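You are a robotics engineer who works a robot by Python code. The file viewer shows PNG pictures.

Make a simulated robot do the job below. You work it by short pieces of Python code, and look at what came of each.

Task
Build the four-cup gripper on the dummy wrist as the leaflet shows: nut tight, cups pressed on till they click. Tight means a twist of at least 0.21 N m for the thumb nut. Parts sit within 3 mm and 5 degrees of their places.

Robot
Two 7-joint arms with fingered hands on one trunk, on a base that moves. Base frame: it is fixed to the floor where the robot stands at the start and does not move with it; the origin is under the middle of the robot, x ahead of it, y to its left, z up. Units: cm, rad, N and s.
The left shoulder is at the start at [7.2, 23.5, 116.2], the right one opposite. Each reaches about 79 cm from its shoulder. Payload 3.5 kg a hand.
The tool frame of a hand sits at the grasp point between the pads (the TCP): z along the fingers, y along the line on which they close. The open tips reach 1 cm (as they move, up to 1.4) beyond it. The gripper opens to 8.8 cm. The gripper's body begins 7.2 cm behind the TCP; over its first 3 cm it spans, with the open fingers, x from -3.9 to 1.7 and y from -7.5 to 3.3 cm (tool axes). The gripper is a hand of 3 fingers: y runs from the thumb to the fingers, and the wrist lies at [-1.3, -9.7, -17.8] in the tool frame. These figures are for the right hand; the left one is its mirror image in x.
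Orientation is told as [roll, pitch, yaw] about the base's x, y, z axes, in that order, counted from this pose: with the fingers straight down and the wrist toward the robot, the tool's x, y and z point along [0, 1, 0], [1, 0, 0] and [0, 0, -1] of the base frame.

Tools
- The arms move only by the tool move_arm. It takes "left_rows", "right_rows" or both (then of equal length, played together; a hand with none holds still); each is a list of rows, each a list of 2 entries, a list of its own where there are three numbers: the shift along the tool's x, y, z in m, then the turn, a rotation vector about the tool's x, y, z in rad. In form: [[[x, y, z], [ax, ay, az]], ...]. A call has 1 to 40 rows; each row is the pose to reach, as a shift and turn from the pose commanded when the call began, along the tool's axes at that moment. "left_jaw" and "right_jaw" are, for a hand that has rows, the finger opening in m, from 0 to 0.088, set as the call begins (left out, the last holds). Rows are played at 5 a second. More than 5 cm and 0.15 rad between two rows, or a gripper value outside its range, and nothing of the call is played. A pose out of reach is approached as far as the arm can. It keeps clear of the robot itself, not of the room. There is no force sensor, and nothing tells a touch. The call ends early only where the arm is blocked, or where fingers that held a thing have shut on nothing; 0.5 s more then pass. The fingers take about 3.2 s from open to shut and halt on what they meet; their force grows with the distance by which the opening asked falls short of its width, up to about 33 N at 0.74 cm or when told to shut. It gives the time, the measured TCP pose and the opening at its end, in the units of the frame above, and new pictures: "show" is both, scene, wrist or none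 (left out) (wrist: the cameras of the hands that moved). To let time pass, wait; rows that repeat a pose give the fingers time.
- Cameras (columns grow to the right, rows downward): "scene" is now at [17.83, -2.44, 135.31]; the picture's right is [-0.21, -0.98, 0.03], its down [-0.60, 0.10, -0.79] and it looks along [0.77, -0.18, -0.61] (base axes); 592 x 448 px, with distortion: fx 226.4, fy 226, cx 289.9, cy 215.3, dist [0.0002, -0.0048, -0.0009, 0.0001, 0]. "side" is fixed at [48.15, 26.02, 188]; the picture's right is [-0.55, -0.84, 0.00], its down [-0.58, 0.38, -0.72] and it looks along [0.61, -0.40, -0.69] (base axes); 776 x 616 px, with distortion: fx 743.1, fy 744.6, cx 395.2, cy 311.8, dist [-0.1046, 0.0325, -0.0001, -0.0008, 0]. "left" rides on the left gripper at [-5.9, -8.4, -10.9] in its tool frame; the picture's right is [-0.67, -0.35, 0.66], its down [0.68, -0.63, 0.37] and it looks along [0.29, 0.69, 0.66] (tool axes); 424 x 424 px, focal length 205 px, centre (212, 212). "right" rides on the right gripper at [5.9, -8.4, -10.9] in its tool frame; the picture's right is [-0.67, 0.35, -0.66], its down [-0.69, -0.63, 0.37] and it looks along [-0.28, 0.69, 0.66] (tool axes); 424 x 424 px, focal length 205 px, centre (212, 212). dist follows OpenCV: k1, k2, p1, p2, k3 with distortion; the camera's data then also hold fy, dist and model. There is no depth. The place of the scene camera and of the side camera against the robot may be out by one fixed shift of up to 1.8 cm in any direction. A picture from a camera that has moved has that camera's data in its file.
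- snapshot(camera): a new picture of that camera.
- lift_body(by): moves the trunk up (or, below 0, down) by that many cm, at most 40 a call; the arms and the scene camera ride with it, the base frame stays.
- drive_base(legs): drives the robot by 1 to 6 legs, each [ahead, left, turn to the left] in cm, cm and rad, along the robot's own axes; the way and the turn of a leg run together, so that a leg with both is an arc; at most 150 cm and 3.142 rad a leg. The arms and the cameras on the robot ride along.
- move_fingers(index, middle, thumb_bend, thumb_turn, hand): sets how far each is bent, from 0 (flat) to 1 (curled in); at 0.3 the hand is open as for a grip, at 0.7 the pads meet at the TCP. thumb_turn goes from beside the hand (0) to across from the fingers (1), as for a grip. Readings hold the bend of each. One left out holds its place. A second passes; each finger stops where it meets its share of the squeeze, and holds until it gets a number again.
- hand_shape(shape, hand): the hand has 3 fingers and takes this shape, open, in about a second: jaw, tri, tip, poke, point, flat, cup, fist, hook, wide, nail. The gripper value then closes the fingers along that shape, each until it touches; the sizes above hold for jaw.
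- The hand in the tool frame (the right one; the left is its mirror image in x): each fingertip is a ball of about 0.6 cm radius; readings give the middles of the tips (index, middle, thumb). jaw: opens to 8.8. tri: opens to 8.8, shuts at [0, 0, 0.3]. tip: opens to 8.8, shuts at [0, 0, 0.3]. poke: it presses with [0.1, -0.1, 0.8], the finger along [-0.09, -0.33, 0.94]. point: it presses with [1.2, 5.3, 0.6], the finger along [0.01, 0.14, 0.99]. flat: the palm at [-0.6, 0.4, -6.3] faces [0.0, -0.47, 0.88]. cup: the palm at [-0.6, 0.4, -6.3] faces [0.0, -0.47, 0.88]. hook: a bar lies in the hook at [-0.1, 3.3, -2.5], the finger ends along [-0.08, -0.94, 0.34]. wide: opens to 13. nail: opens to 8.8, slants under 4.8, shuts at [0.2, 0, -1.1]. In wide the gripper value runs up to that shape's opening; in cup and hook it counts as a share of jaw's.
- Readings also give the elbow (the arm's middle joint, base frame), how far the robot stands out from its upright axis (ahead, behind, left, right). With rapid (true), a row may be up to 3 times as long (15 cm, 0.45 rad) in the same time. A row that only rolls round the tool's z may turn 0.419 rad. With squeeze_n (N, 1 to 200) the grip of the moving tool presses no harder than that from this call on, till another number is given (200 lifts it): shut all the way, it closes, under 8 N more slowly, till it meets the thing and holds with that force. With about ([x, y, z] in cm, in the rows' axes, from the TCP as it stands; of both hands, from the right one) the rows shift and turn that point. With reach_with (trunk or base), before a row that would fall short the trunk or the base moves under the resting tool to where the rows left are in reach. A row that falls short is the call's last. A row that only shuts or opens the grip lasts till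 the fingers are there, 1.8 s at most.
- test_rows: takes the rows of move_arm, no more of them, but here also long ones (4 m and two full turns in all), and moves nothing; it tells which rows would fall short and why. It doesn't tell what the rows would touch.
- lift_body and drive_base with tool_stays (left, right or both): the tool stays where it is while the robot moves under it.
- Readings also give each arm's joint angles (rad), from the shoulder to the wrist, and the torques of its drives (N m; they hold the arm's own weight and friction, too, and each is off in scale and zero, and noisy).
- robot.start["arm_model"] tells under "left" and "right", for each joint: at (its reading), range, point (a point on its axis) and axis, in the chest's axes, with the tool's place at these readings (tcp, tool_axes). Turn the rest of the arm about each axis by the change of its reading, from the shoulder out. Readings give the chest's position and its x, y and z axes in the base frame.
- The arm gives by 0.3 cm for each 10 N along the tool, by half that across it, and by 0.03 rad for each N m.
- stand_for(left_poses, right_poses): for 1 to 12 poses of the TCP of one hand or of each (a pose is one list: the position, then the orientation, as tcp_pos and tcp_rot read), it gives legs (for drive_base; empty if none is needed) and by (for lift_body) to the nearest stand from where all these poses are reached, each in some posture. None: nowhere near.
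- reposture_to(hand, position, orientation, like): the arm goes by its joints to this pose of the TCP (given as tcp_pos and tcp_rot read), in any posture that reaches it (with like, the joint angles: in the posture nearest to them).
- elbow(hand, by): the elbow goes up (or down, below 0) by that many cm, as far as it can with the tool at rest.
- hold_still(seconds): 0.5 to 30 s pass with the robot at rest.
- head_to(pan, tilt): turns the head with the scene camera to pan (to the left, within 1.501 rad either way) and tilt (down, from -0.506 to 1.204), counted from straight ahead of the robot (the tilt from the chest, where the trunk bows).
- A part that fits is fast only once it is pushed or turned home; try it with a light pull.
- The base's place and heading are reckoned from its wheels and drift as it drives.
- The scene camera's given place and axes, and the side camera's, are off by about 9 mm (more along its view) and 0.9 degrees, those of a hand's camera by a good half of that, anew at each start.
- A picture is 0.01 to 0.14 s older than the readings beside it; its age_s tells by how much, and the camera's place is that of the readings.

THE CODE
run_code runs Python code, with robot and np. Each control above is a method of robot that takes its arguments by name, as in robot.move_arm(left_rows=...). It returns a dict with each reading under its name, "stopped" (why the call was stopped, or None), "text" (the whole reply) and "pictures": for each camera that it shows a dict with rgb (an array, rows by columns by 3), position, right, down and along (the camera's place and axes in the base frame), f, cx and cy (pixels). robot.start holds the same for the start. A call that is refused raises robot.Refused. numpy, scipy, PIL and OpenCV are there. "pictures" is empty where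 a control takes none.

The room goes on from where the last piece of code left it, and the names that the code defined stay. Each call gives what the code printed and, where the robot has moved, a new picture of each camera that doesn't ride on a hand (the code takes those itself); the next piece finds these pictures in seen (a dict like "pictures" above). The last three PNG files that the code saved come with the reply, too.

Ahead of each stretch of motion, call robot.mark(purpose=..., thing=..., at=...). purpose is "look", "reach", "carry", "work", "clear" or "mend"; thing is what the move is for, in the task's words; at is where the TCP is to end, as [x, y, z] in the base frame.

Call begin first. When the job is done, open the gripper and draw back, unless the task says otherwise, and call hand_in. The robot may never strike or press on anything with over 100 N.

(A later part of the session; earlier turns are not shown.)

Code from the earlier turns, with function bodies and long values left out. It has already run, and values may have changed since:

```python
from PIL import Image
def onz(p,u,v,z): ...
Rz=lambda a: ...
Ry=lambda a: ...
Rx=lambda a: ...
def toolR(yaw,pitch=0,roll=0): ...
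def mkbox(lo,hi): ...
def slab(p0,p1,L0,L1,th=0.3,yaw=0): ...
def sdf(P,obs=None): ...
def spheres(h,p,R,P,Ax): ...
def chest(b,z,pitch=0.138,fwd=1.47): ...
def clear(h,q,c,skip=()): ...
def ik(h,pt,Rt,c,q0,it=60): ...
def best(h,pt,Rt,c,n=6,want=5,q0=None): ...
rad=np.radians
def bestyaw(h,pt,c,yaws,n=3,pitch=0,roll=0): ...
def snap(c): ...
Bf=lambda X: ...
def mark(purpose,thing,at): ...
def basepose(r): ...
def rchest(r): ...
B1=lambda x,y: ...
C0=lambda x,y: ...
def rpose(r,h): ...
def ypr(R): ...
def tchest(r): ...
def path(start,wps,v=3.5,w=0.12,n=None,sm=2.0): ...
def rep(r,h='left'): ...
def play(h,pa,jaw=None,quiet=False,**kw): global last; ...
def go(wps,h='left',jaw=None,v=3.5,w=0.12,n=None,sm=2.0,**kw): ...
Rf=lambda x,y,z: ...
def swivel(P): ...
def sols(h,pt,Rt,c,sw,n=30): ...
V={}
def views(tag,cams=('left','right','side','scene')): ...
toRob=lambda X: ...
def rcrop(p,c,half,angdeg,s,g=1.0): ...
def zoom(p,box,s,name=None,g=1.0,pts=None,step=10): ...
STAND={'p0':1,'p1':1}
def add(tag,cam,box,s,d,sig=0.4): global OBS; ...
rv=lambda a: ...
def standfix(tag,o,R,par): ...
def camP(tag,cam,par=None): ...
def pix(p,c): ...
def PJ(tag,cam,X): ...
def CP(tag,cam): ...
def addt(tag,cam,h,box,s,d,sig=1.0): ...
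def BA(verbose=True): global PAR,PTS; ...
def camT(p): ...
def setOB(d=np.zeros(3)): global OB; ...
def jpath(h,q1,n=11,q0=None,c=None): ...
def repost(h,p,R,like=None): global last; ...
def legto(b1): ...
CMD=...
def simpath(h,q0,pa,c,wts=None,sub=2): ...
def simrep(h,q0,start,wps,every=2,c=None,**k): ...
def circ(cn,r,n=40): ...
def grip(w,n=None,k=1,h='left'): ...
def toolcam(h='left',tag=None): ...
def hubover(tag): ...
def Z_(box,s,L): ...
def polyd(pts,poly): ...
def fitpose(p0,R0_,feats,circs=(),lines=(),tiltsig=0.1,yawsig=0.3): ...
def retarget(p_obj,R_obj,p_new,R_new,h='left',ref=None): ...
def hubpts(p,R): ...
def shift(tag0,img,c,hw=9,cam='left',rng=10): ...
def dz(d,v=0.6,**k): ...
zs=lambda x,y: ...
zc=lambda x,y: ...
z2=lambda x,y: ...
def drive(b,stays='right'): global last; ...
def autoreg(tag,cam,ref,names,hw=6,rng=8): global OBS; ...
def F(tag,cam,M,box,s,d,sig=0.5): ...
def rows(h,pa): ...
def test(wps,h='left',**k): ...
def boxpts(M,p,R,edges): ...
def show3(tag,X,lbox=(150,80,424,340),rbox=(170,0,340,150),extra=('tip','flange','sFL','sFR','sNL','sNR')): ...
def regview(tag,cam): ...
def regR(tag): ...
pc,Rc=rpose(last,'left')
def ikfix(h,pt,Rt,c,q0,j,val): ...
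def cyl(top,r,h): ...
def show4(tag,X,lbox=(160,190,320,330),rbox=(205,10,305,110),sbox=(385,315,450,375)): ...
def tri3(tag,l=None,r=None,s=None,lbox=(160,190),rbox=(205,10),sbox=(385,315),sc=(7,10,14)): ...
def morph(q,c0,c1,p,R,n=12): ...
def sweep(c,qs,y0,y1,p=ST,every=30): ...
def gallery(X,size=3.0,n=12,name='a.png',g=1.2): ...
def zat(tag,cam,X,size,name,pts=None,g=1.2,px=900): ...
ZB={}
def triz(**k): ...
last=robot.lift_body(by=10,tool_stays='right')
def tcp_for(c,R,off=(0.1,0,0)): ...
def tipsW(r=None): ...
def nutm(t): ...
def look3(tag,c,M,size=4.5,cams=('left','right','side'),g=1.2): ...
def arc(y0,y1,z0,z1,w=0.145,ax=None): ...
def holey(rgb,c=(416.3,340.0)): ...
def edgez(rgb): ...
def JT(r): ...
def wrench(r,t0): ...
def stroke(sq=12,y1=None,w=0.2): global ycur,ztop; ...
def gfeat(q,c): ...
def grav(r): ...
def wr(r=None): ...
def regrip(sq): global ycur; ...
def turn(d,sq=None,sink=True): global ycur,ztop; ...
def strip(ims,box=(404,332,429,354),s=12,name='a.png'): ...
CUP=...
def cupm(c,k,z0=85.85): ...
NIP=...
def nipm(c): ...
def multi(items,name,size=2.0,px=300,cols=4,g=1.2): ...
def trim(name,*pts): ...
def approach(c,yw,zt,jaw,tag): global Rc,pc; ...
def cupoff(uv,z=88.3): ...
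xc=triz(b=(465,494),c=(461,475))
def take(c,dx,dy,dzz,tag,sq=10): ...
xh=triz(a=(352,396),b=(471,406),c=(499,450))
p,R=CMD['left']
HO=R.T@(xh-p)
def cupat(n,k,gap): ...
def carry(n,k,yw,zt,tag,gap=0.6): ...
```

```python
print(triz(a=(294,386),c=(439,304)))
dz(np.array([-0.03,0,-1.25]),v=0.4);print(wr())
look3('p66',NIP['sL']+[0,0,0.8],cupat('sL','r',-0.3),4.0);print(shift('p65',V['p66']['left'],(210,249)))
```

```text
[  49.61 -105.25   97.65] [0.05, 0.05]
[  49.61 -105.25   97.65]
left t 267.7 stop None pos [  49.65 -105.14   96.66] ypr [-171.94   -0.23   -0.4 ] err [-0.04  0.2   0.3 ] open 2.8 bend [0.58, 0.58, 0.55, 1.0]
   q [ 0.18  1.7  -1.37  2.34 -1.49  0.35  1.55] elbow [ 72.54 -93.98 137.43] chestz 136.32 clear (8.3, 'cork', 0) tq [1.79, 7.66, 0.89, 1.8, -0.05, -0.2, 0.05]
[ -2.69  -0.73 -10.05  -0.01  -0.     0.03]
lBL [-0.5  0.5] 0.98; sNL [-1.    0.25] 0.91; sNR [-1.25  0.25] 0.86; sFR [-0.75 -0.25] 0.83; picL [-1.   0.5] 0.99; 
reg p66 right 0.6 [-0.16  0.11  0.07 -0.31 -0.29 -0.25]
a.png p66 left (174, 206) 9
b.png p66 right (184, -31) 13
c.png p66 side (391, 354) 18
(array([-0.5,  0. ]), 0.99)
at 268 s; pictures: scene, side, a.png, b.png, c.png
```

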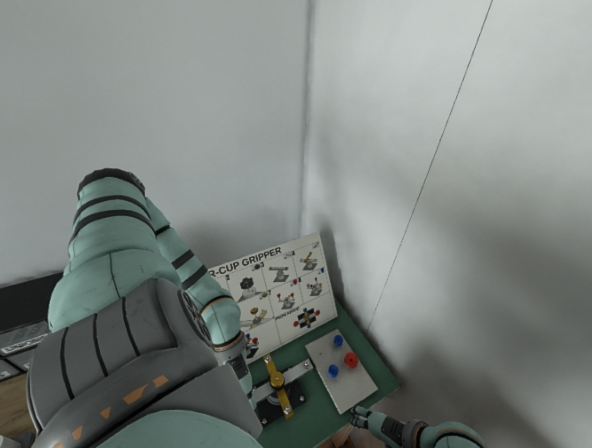

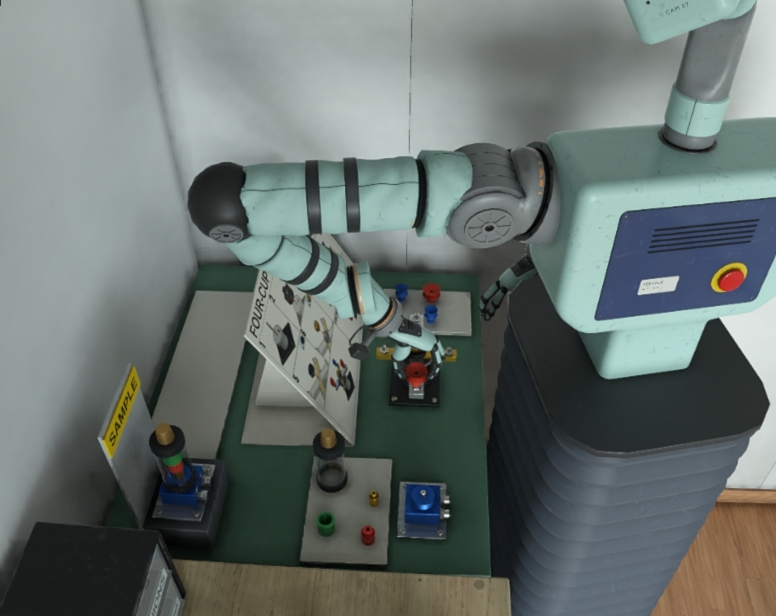

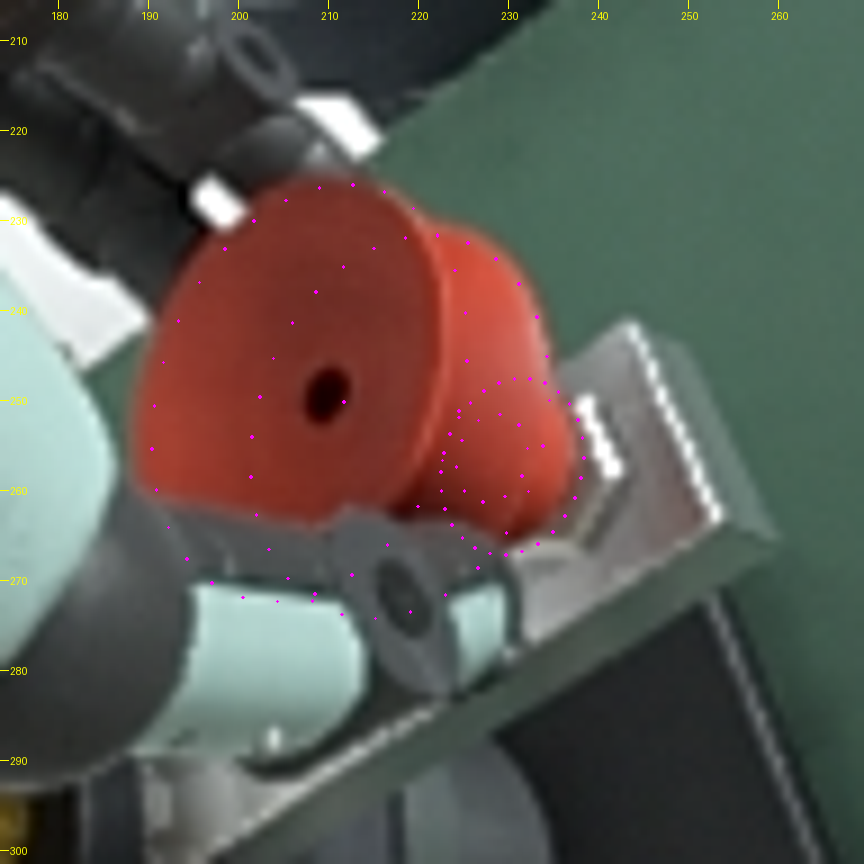

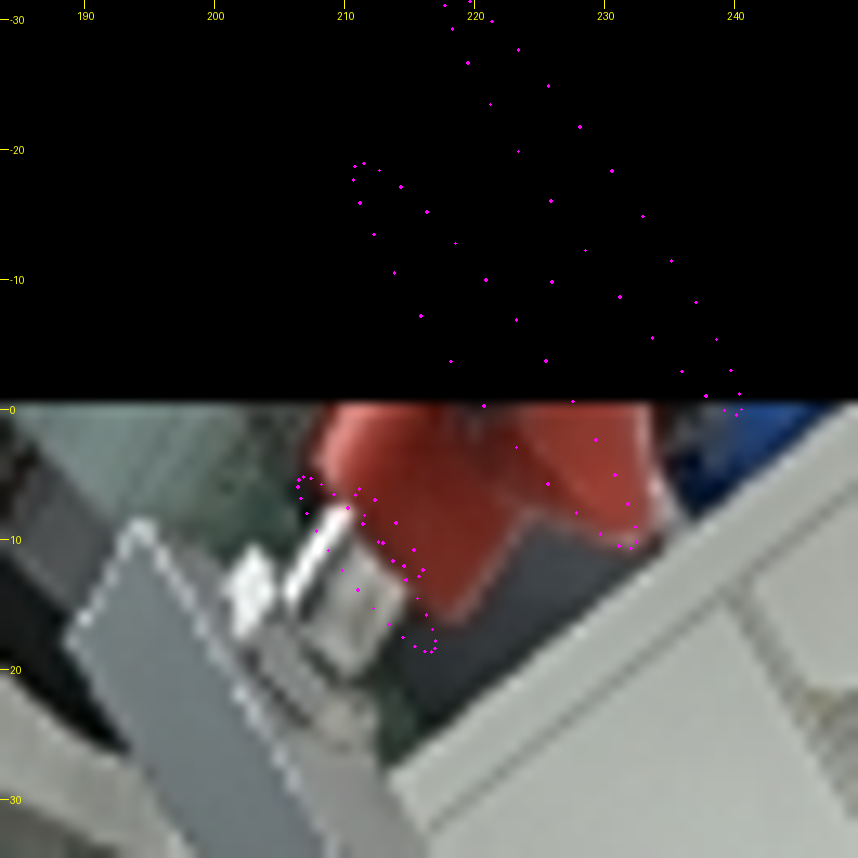

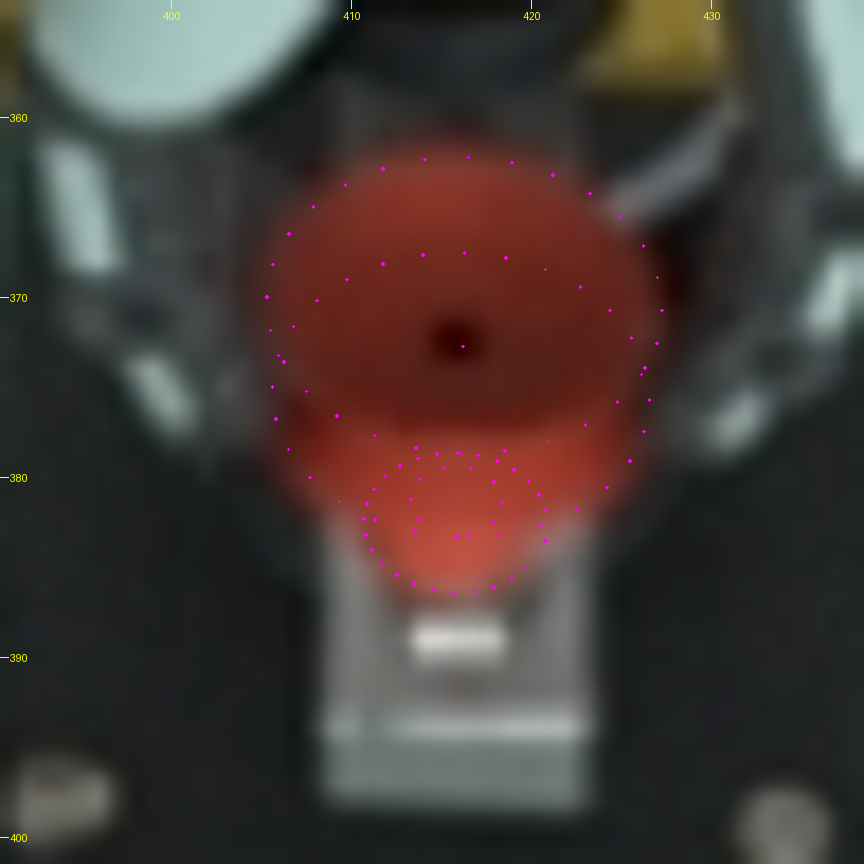

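```python
p=CMD['left'][0].copy()
play('left',[(p+d,CMD['left'][1]) for d in np.array([[-0.03,0,0.25],[-0.08,-0.02,0.3],[-0.08,-0.02,0.2],[-0.08,-0.02,0.05],[-0.08,-0.02,-0.05]])]);print(wr())
look3('p67',NIP['sL']+[0,0,0.8],cupat('sL','r',-0.3),4.0);print(shift('p65',V['p67']['left'],(210,249)))
```

```text
left t 269.0 stop None pos [  49.49 -105.31   96.49] ypr [-172.     -0.23   -0.46] err [-0.12  0.06  0.18] open 2.79 bend [0.58, 0.58, 0.55, 1.0]
   q [ 0.18  1.68 -1.37  2.33 -1.5   0.35  1.56] elbow [ 72.99 -94.38 137.36] chestz 136.31 clear (8.1, 'cork', 0) tq [1.68, 9.33, 1.59, 2.44, 0.04, -0.06, 0.1]
[ 0.15 -0.04 -2.4  -0.02 -0.01  0.05]
lBL [-0.5  0.5] 0.98; sNL [-0.75  0.25] 0.91; sNR [-1.25  0.25] 0.82; sFR [-2. -2.] 0.82; picL [-1.   0.5] 0.99; 
reg p67 right 0.4 [-0.35  0.12 -0.1  -0.28 -0.25 -0.33]
a.png p67 left (173, 204) 9
b.png p67 right (185, -31) 13
c.png p67 side (391, 354) 18
(array([0. , 0.5]), 0.99)
at 269 s; pictures: scene, side, a.png, b.png, c.png
```

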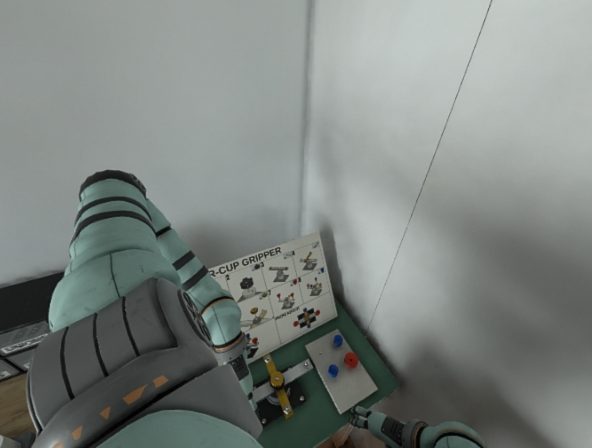

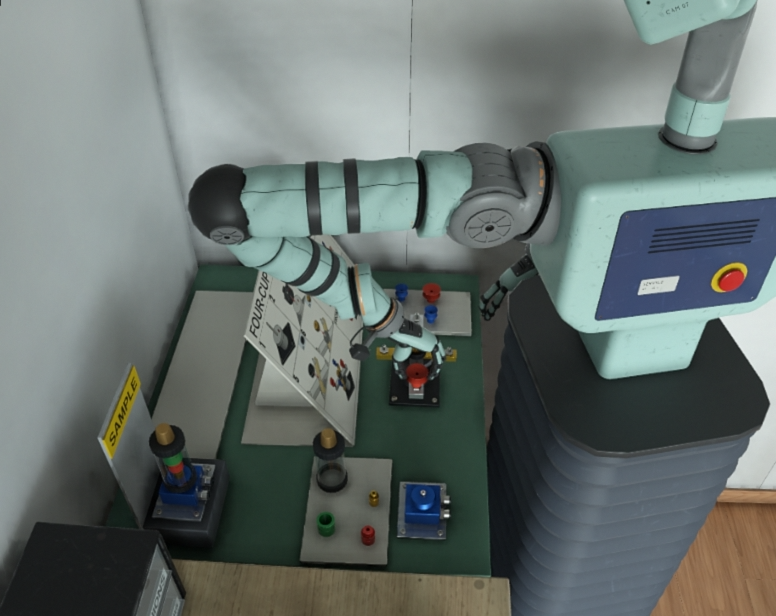

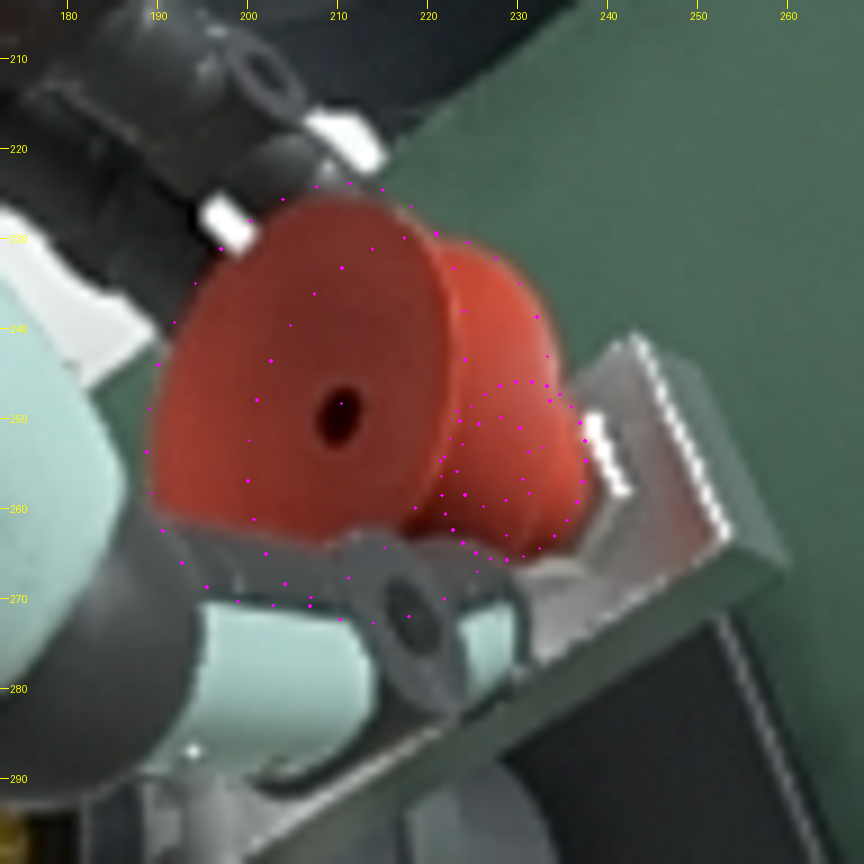

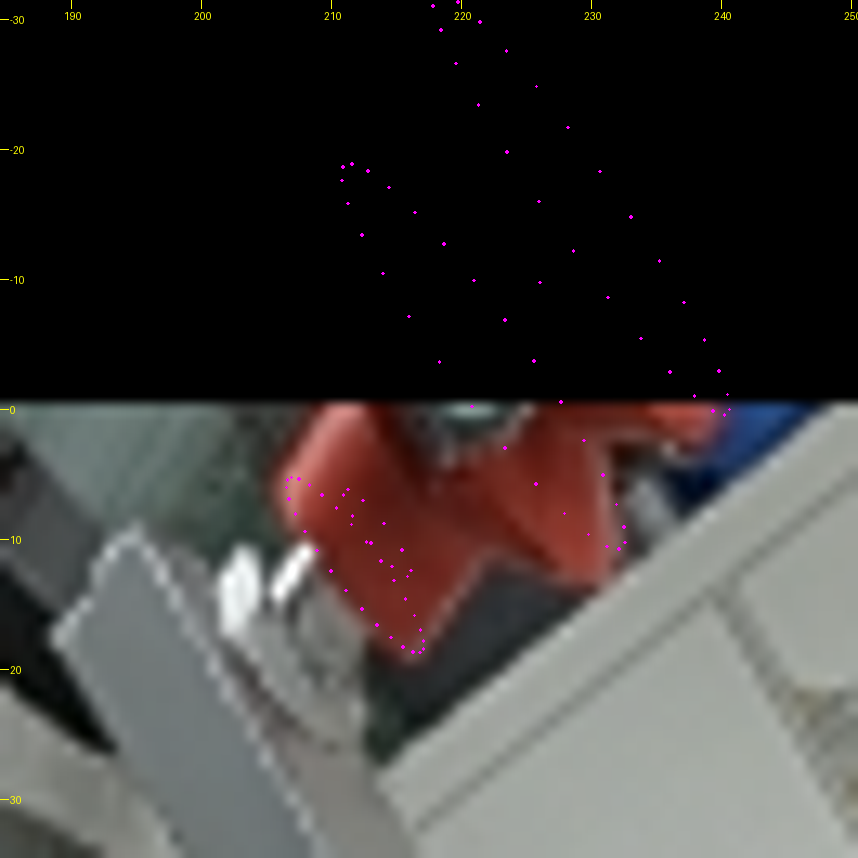

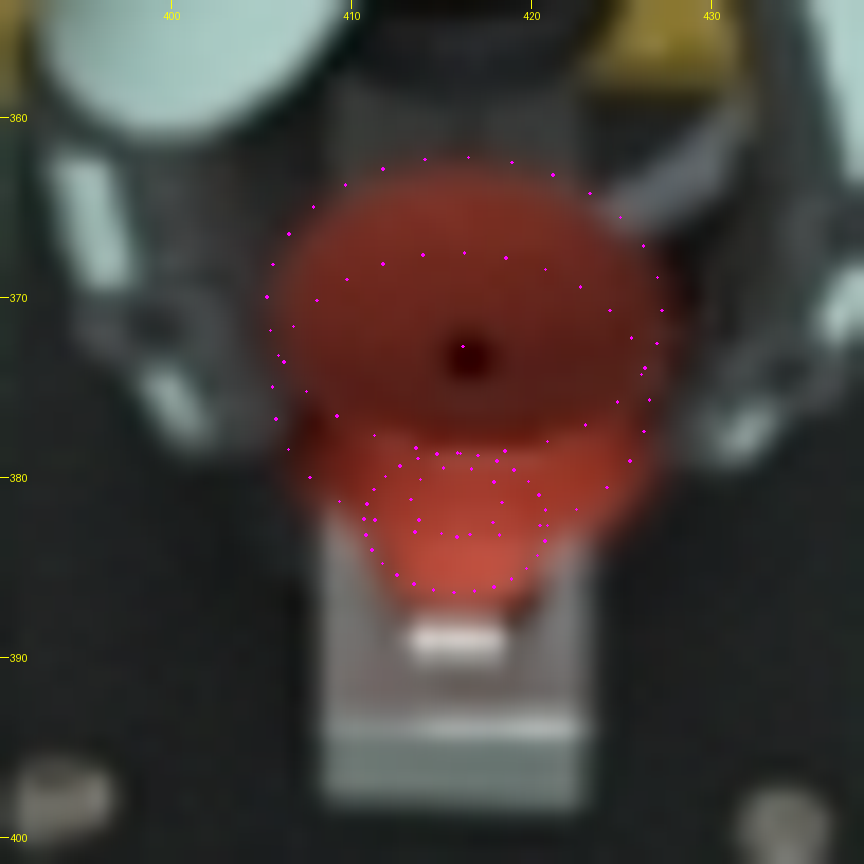

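```python
mark('work','red cup',CMD['left'][0]-[0,0,1.2]);RN=[];LN=[]
for i,d in enumerate((0.5,0.35,0.3,0.3)):
    play('left',[(CMD['left'][0]-[0,0,d*f],CMD['left'][1]) for f in (0.6,1)],quiet=True)
    w_=wr();l_=snap('left');RN.append((str(i),snap('right')['rgb']));LN.append((str(i),l_['rgb']))
    print(round(CMD['left'][0][2],2),rpose(last,'left')[0],w_,last['left_opening'],shift('p65',l_,(210,249)),last['stopped'])
    if w_[2]<-17 or last['stopped']: break
strip(RN,(190,0,240,40),6,'a.png');strip(LN,(180,215,255,290),4,'b.png')
```

```text
95.81 [  49.45 -105.3    95.98] [ 1.1   0.21 -0.74 -0.04 -0.02  0.05] 2.79 (array([0. , 0.5]), 0.99) None
95.46 [  49.5  -105.23   95.78] [ 0.29  1.67 -7.69 -0.01  0.02  0.  ] 2.8 (array([-0.75,  0.25]), 0.99) None
95.16 [  49.54 -105.11   95.56] [ -1.09   0.3  -11.09  -0.01  -0.02  -0.01] 2.83 (array([-1.25,  0.25]), 0.98) None
94.86 [  49.47 -105.08   95.48] [ -2.37  -0.2  -17.56   0.02  -0.01  -0.  ] 2.87 (array([-2.75, -0.25]), 0.98) None
at 271 s; pictures: scene, side, a.png, b.png
```

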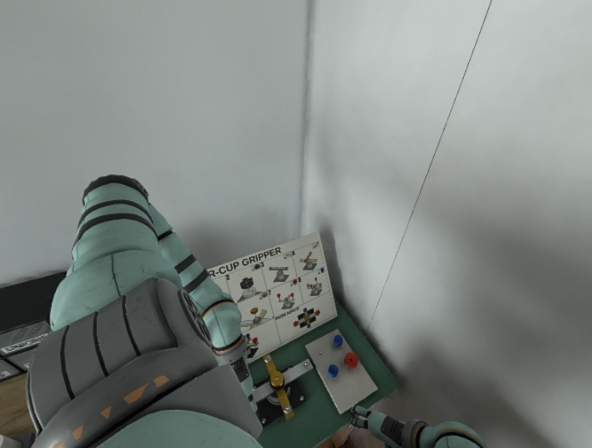

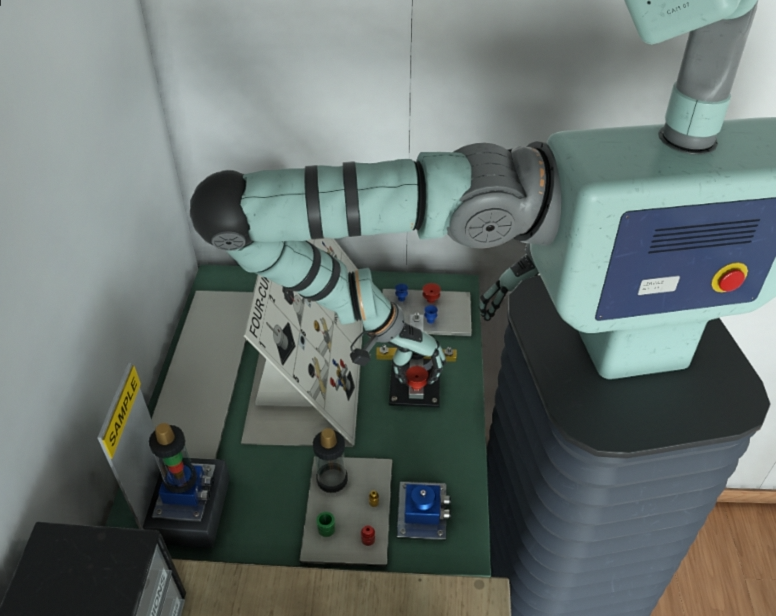

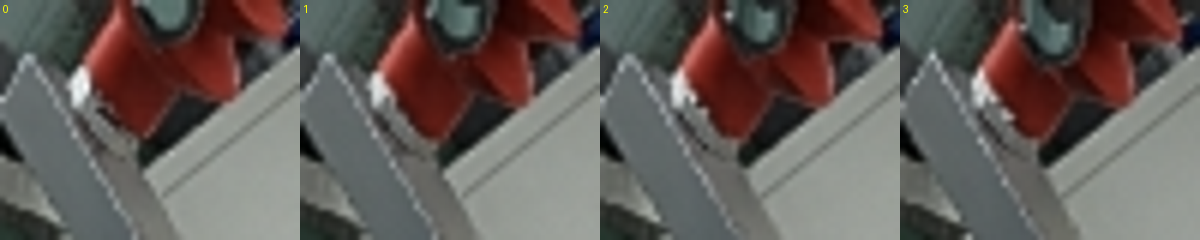

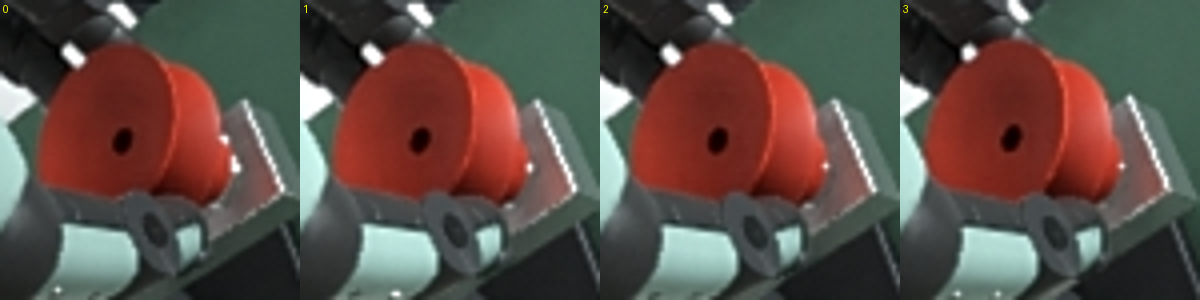

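```python
views('p68');STAND['p68']=4
def zto(z,v=0.4): return dz(z-CMD['left'][0][2],v=v,quiet=True)
zto(95.98);print(rpose(last,'left')[0],wr())
views('p69');STAND['p69']=4;print(shift('p65',V['p69']['left'],(210,249)),shift('p68',V['p69']['side'],(416,380),8,'side',5))
strip([(t,V[t]['right']['rgb']) for t in ('p68','p69')],(190,0,240,40),12,'a.png');Image.open('a.png').crop((0,0,1200,480)).save('a.png')
```

```text
[  49.58 -105.13   96.04] [ 0.16  0.31 -0.09 -0.05  0.01  0.02]
(array([-1.75, -0.75]), 0.98) (array([ 0.  , -1.25]), 0.95)
at 273 s; pictures: scene, side, a.png
```

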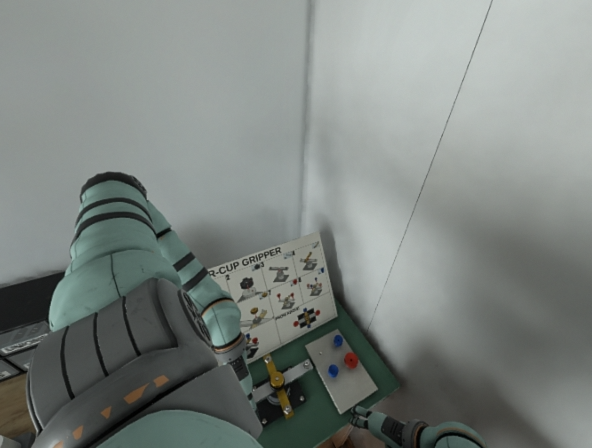

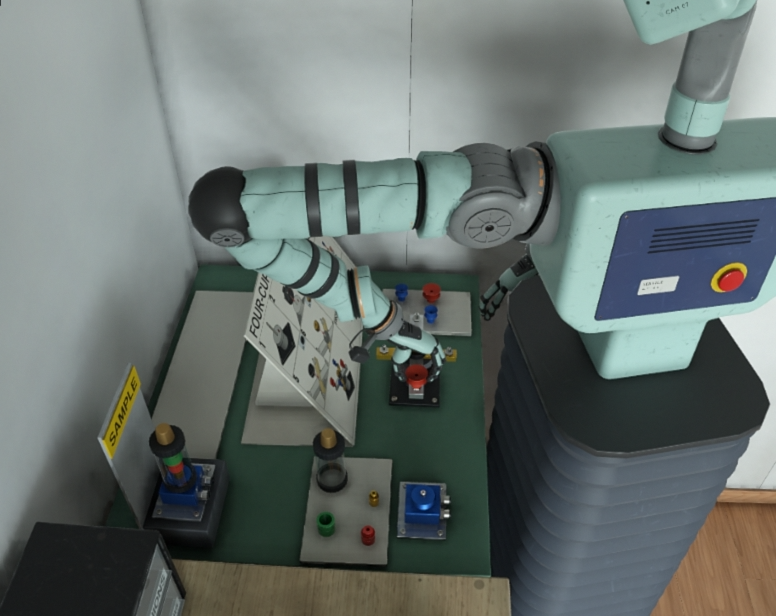

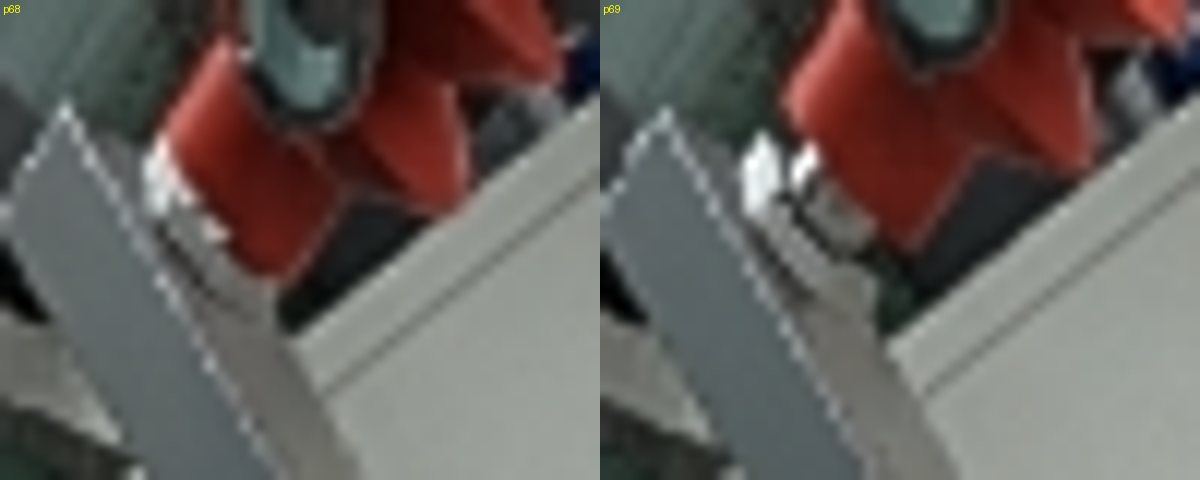

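```python
mark('work','red cup',CMD['left'][0]-[0,0,1.6])
p=CMD['left'][0].copy()
play('left',[(p+[0,0,d],CMD['left'][1]) for d in (0.4,0.8,0.95,0.95,0.7,0.4,0.1,-0.1)]);print(wr())
if wr()[2]>-5:
    RN=[];LN=[]
    for i,z in enumerate((95.35,94.85,94.55)):
        p=CMD['left'][0].copy();d=p[2]-z
        play('left',[(p-[0,0,d*f],CMD['left'][1]) for f in (0.6,1)],quiet=True,**(dict(jaw=0,squeeze_n=20) if i==0 else {}))
        w_=wr();l_=snap('left');RN.append((str(z),snap('right')['rgb']));LN.append((str(z),l_['rgb']))
        print(round(CMD['left'][0][2],2),rpose(last,'left')[0],w_,last['left_opening'],shift('p65',l_,(210,249)),last['stopped'])
        if w_[2]<-26 or last['stopped']: break
    strip([('p68',V['p68']['right']['rgb'])]+RN,(196,0,232,32),10,'a.png');strip(LN,(180,215,255,290),4,'b.png')
```

```text
left t 274.7 stop None pos [  49.51 -105.07   95.92] ypr [-171.94   -0.17   -0.4 ] err [-0.1   0.3   0.04] open 2.89 bend [0.58, 0.59, 0.55, 1.0]
   q [ 0.17  1.67 -1.36  2.32 -1.49  0.34  1.54] elbow [ 72.56 -94.24 137.16] chestz 136.31 clear (7.6, 'cork', 0) tq [1.7, 9.6, 1.66, 2.28, 0.03, -0.02, 0.09]
[ 0.79  0.09 -1.76 -0.01 -0.01  0.03]
95.35 [  49.62 -105.2    95.68] [ 0.74  0.53 -3.89 -0.06  0.02 -0.06] 2.61 (array([-2.5 , -1.25]), 0.98) None
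94.85 [  49.5  -105.22   95.47] [ -3.18   0.05 -20.77  -0.01   0.01  -0.03] 2.64 (array([-3.  , -0.75]), 0.99) None
94.55 [  49.46 -105.25   95.34] [ -2.01  -1.13 -24.47  -0.03  -0.    -0.1 ] 2.66 (array([-3.75, -0.5 ]), 0.98) None
at 277 s; pictures: scene, side, a.png, b.png
```

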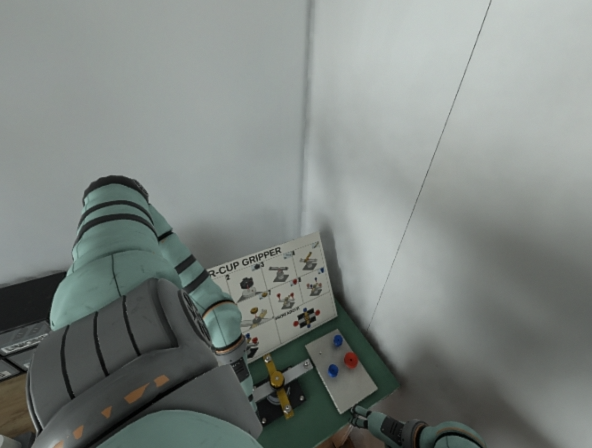

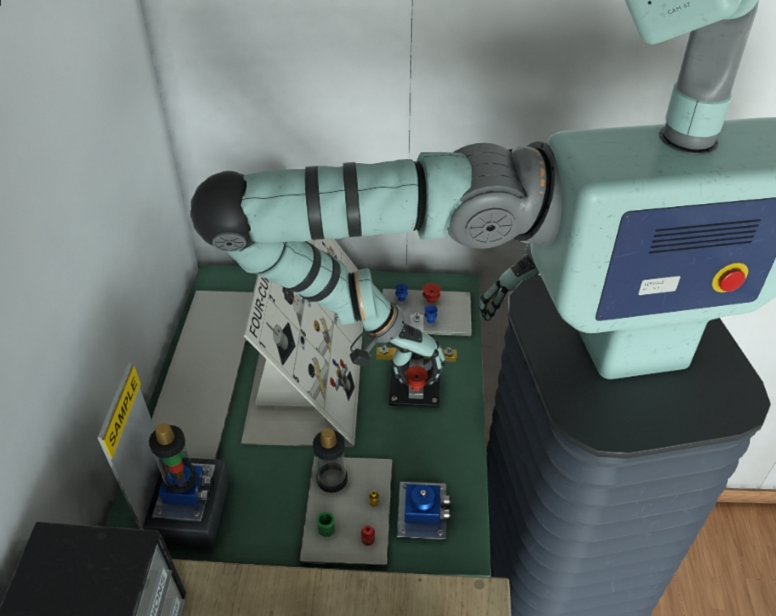

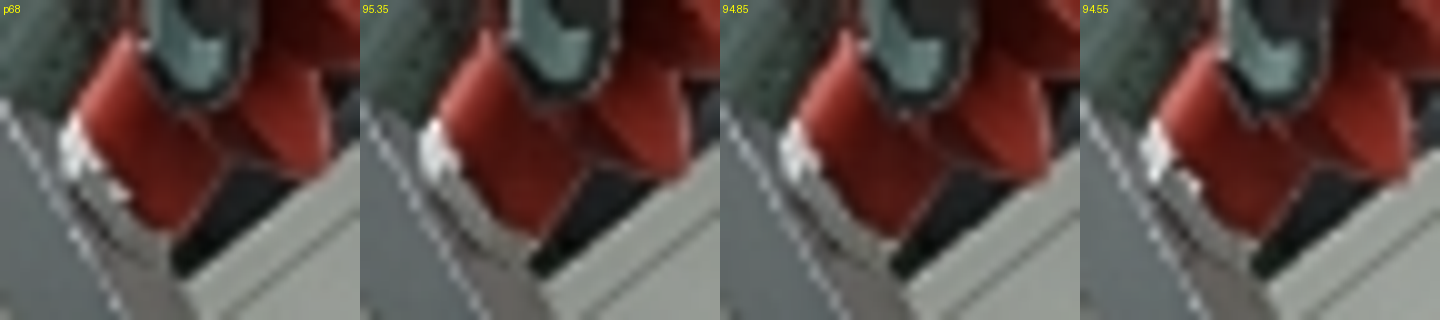

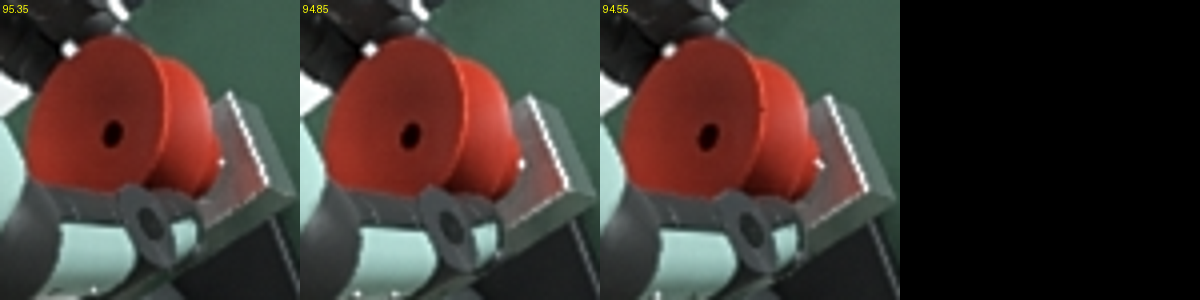

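```python
views('p70');STAND['p70']=4
dz(95.35-CMD['left'][0][2],v=0.4,jaw=0,squeeze_n=1.5);print(wr())
views('p71');STAND['p71']=4
dz(0.45,v=0.2);print(wr())
views('p72');STAND['p72']=4
for t in ('p70','p71','p72'): print(shift('p65',V[t]['left'],(210,249)),shift('p70',V[t]['side'],(416,377),6,'side',5))
strip([(t,V[t]['right']['rgb']) for t in ('p70','p71','p72')],(196,0,232,32),10,'a.png')
```

```text
left t 277.8 stop None pos [  49.53 -105.17   95.49] ypr [-172.06   -0.17   -0.52] err [-0.08  0.19  0.14] open 2.83 bend [0.57, 0.58, 0.56, 1.0]
   q [ 0.17  1.66 -1.37  2.31 -1.51  0.35  1.56] elbow [ 72.72 -94.35 136.56] chestz 136.3 clear (7.3, 'cork', 0) tq [2.47, 8.4, 1.59, 1.45, -0.15, -0.2, 0.08]
[-0.39 -1.12 -7.31  0.05 -0.02  0.04]
left t 279.0 stop None pos [  49.5  -105.14   95.91] ypr [-172.06   -0.17   -0.52] err [-0.11  0.23  0.11] open 2.98 bend [0.57, 0.57, 0.55, 1.0]
   q [ 0.17  1.67 -1.36  2.31 -1.51  0.35  1.57] elbow [ 72.68 -94.24 136.57] chestz 136.34 clear (7.5, 'cork', 0) tq [2.84, 9.9, 2.37, 3.29, 0.32, -0.11, 0.02]
[ 1.01 -0.83  3.93 -0.01  0.04 -0.03]
(array([-3.75, -0.5 ]), 0.98) (array([0., 0.]), 1.0)
(array([-2.5, -0.5]), 0.98) (array([0., 0.]), 0.99)
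(array([-0.5, -0.5]), 0.98) (array([0., 0.]), 0.99)
at 279 s; pictures: scene, side, a.png
```

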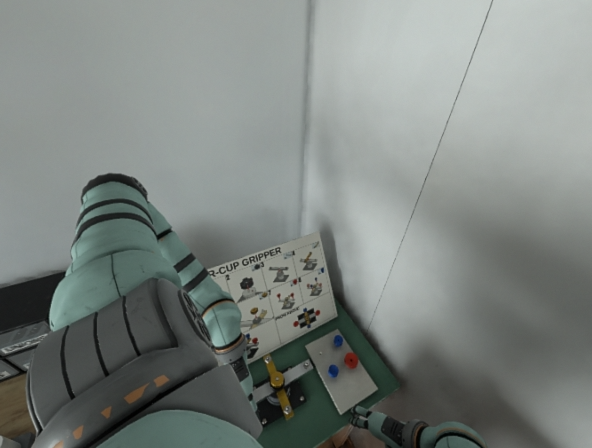

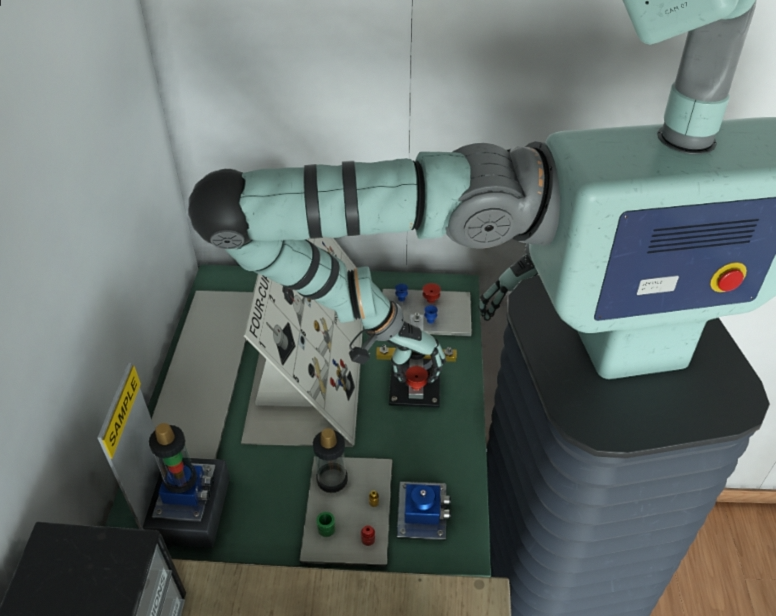

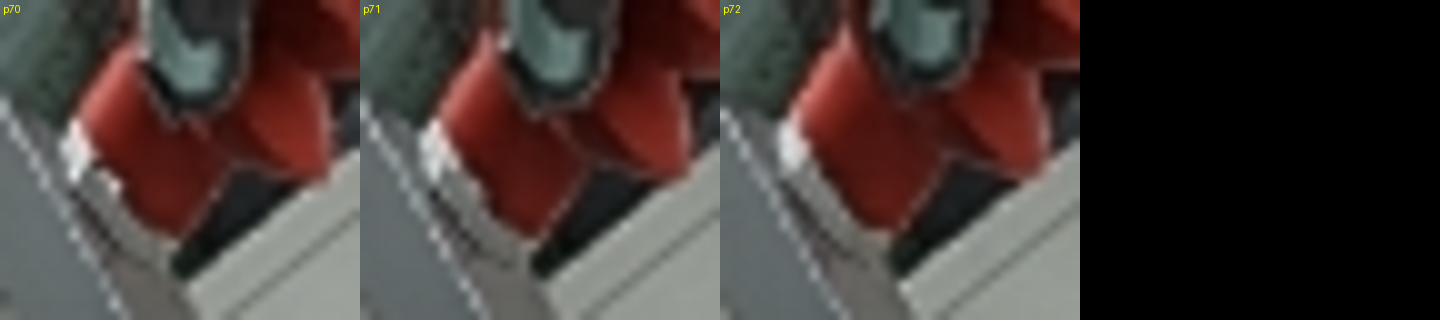

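```python
mark('clear','red cup',CMD['left'][0]+[0,0,3])
grip(5.0,10)
CB=np.array([0.14,-0.28,0])
approach('redA',-158,99.7,5.0,'p73')
```

```text
left t 280.3 stop None pos [  49.48 -105.28   95.82] ypr [-171.89   -0.23   -0.4 ] err [-0.13  0.09  0.02] open 5.0 bend [0.47, 0.47, 0.48, 1.0]
   q [ 0.17  1.67 -1.36  2.32 -1.51  0.35  1.57] elbow [ 72.63 -94.29 136.62] chestz 136.35 clear (7.6, 'cork', 0) tq [1.85, 8.99, 1.49, 2.77, 0.13, 0.04, 0.09]
tips [[-0.51, 3.13, 0.38], [1.08, 3.14, 0.43], [0.11, -3.25, 0.23]]
every row is in reach
left t 283.7 stop None pos [  46.86 -134.49   90.56] ypr [-158.14   -0.29   -0.29] err [-0.16  0.16 -0.04] open 5.03 bend [0.47, 0.47, 0.48, 1.0]
   q [ 0.64  0.99 -1.23  1.59 -1.6   0.72  1.9 ] elbow [  67.55 -110.41  123.24] chestz 136.41 clear (7.1, 'wall', 3) tq [8.99, 6.86, 4.24, 2.4, 0.18, -0.14, 0.12]
a.png p73 left (158, 187) 6
b.png p73 side (404, 262) 16
c.png p73 scene (330, 339) 22
at 284 s; pictures: scene, side, a.png, b.png, c.png
```

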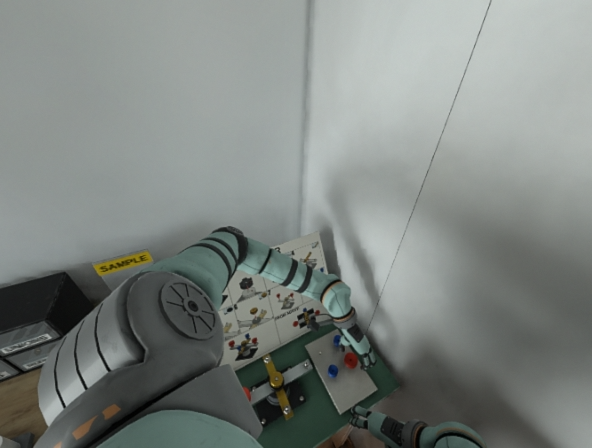

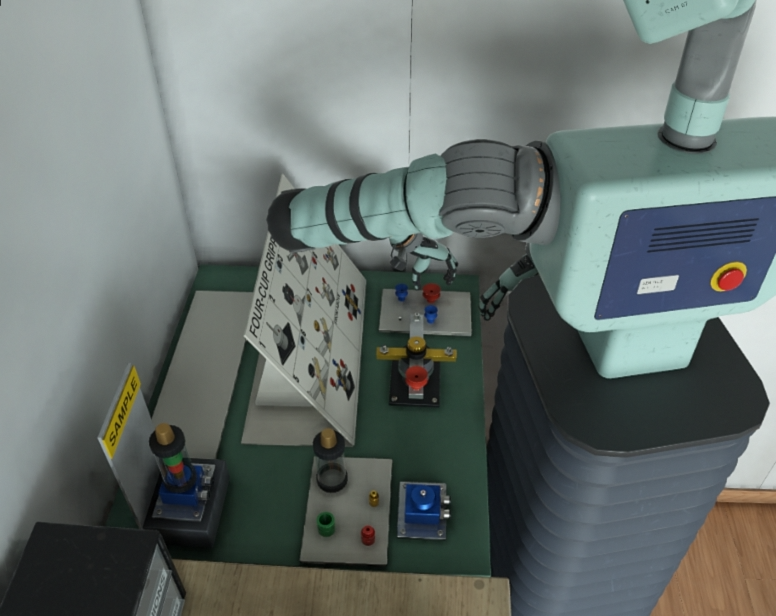

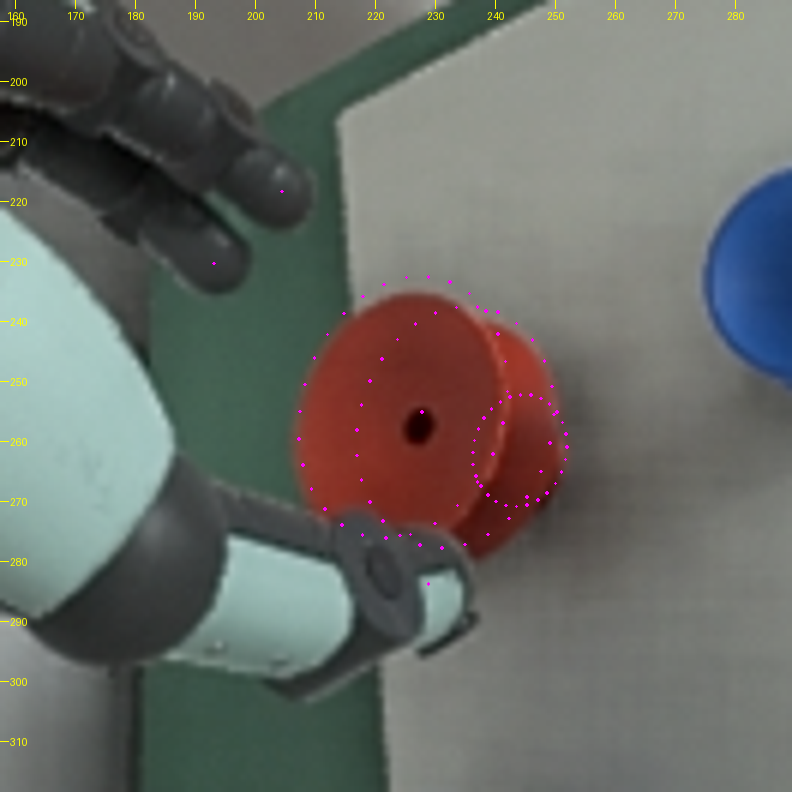

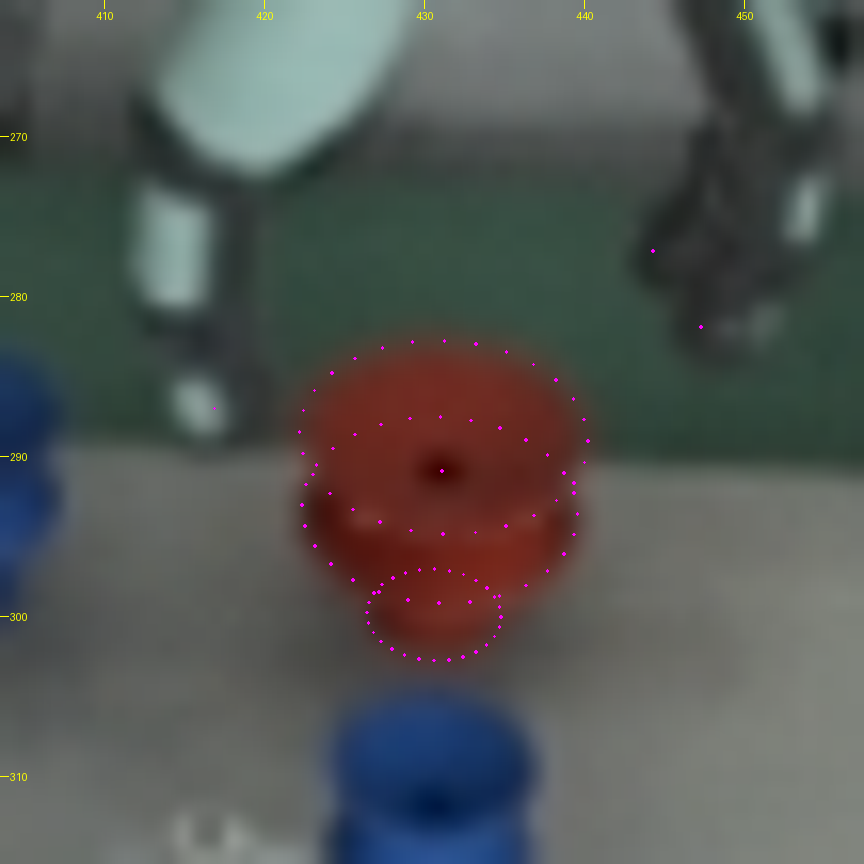

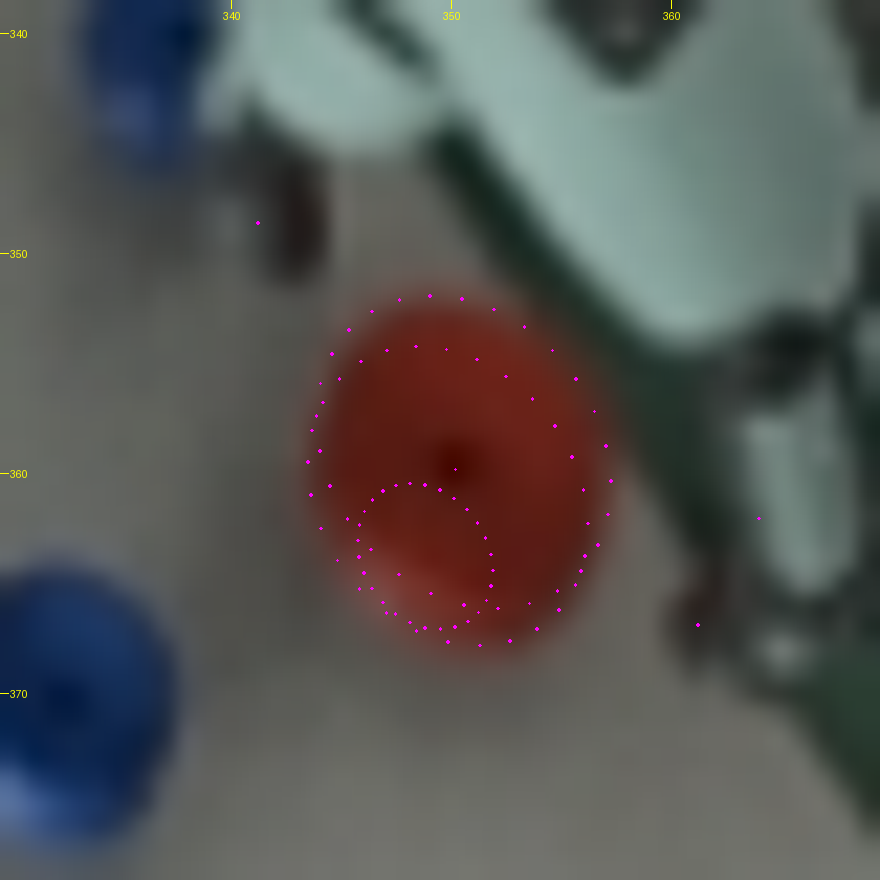

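```python
o=cupoff((419,426))
take('redA',o[0]-0.18,o[1]-0.3,-2.15,'p74');print(wr())
```

```text
[  47.09 -134.55   88.3 ] tool [ 0.14 -0.19  2.26]
left t 285.0 stop None pos [  47.36 -134.23   88.41] ypr [-158.02   -0.29   -0.29] err [-0.09  0.2  -0.04] open 5.03 bend [0.47, 0.47, 0.48, 1.0]
   q [ 0.61  0.96 -1.22  1.52 -1.57  0.71  1.82] elbow [  66.94 -109.89  122.35] chestz 136.41 clear (6.6, 'leaf', 21) tq [8.98, 6.83, 4.3, 2.57, 0.13, -0.1, 0.12]
left t 286.4 stop None pos [  47.36 -134.23   88.42] ypr [-158.02   -0.29   -0.29] err [-0.1   0.21 -0.03] open 3.09 bend [0.57, 0.58, 0.54, 1.0]
   q [ 0.61  0.96 -1.22  1.52 -1.57  0.71  1.82] elbow [  66.94 -109.89  122.35] chestz 136.41 clear (6.6, 'leaf', 21) tq [8.68, 6.3, 4.31, 1.98, 0.23, 0.01, 0.07]
tips [[-0.49, 2.1, 0.24], [0.99, 2.01, 0.31], [0.11, -2.26, 0.22]]
a.png p74 left (159, 191) 8
b.png p74 side (409, 270) 20
c.png p74 scene (333, 344) 28
[-0.02  0.07 -1.03  0.02  0.03 -0.02]
at 286 s; pictures: scene, side, a.png, b.png, c.png
```

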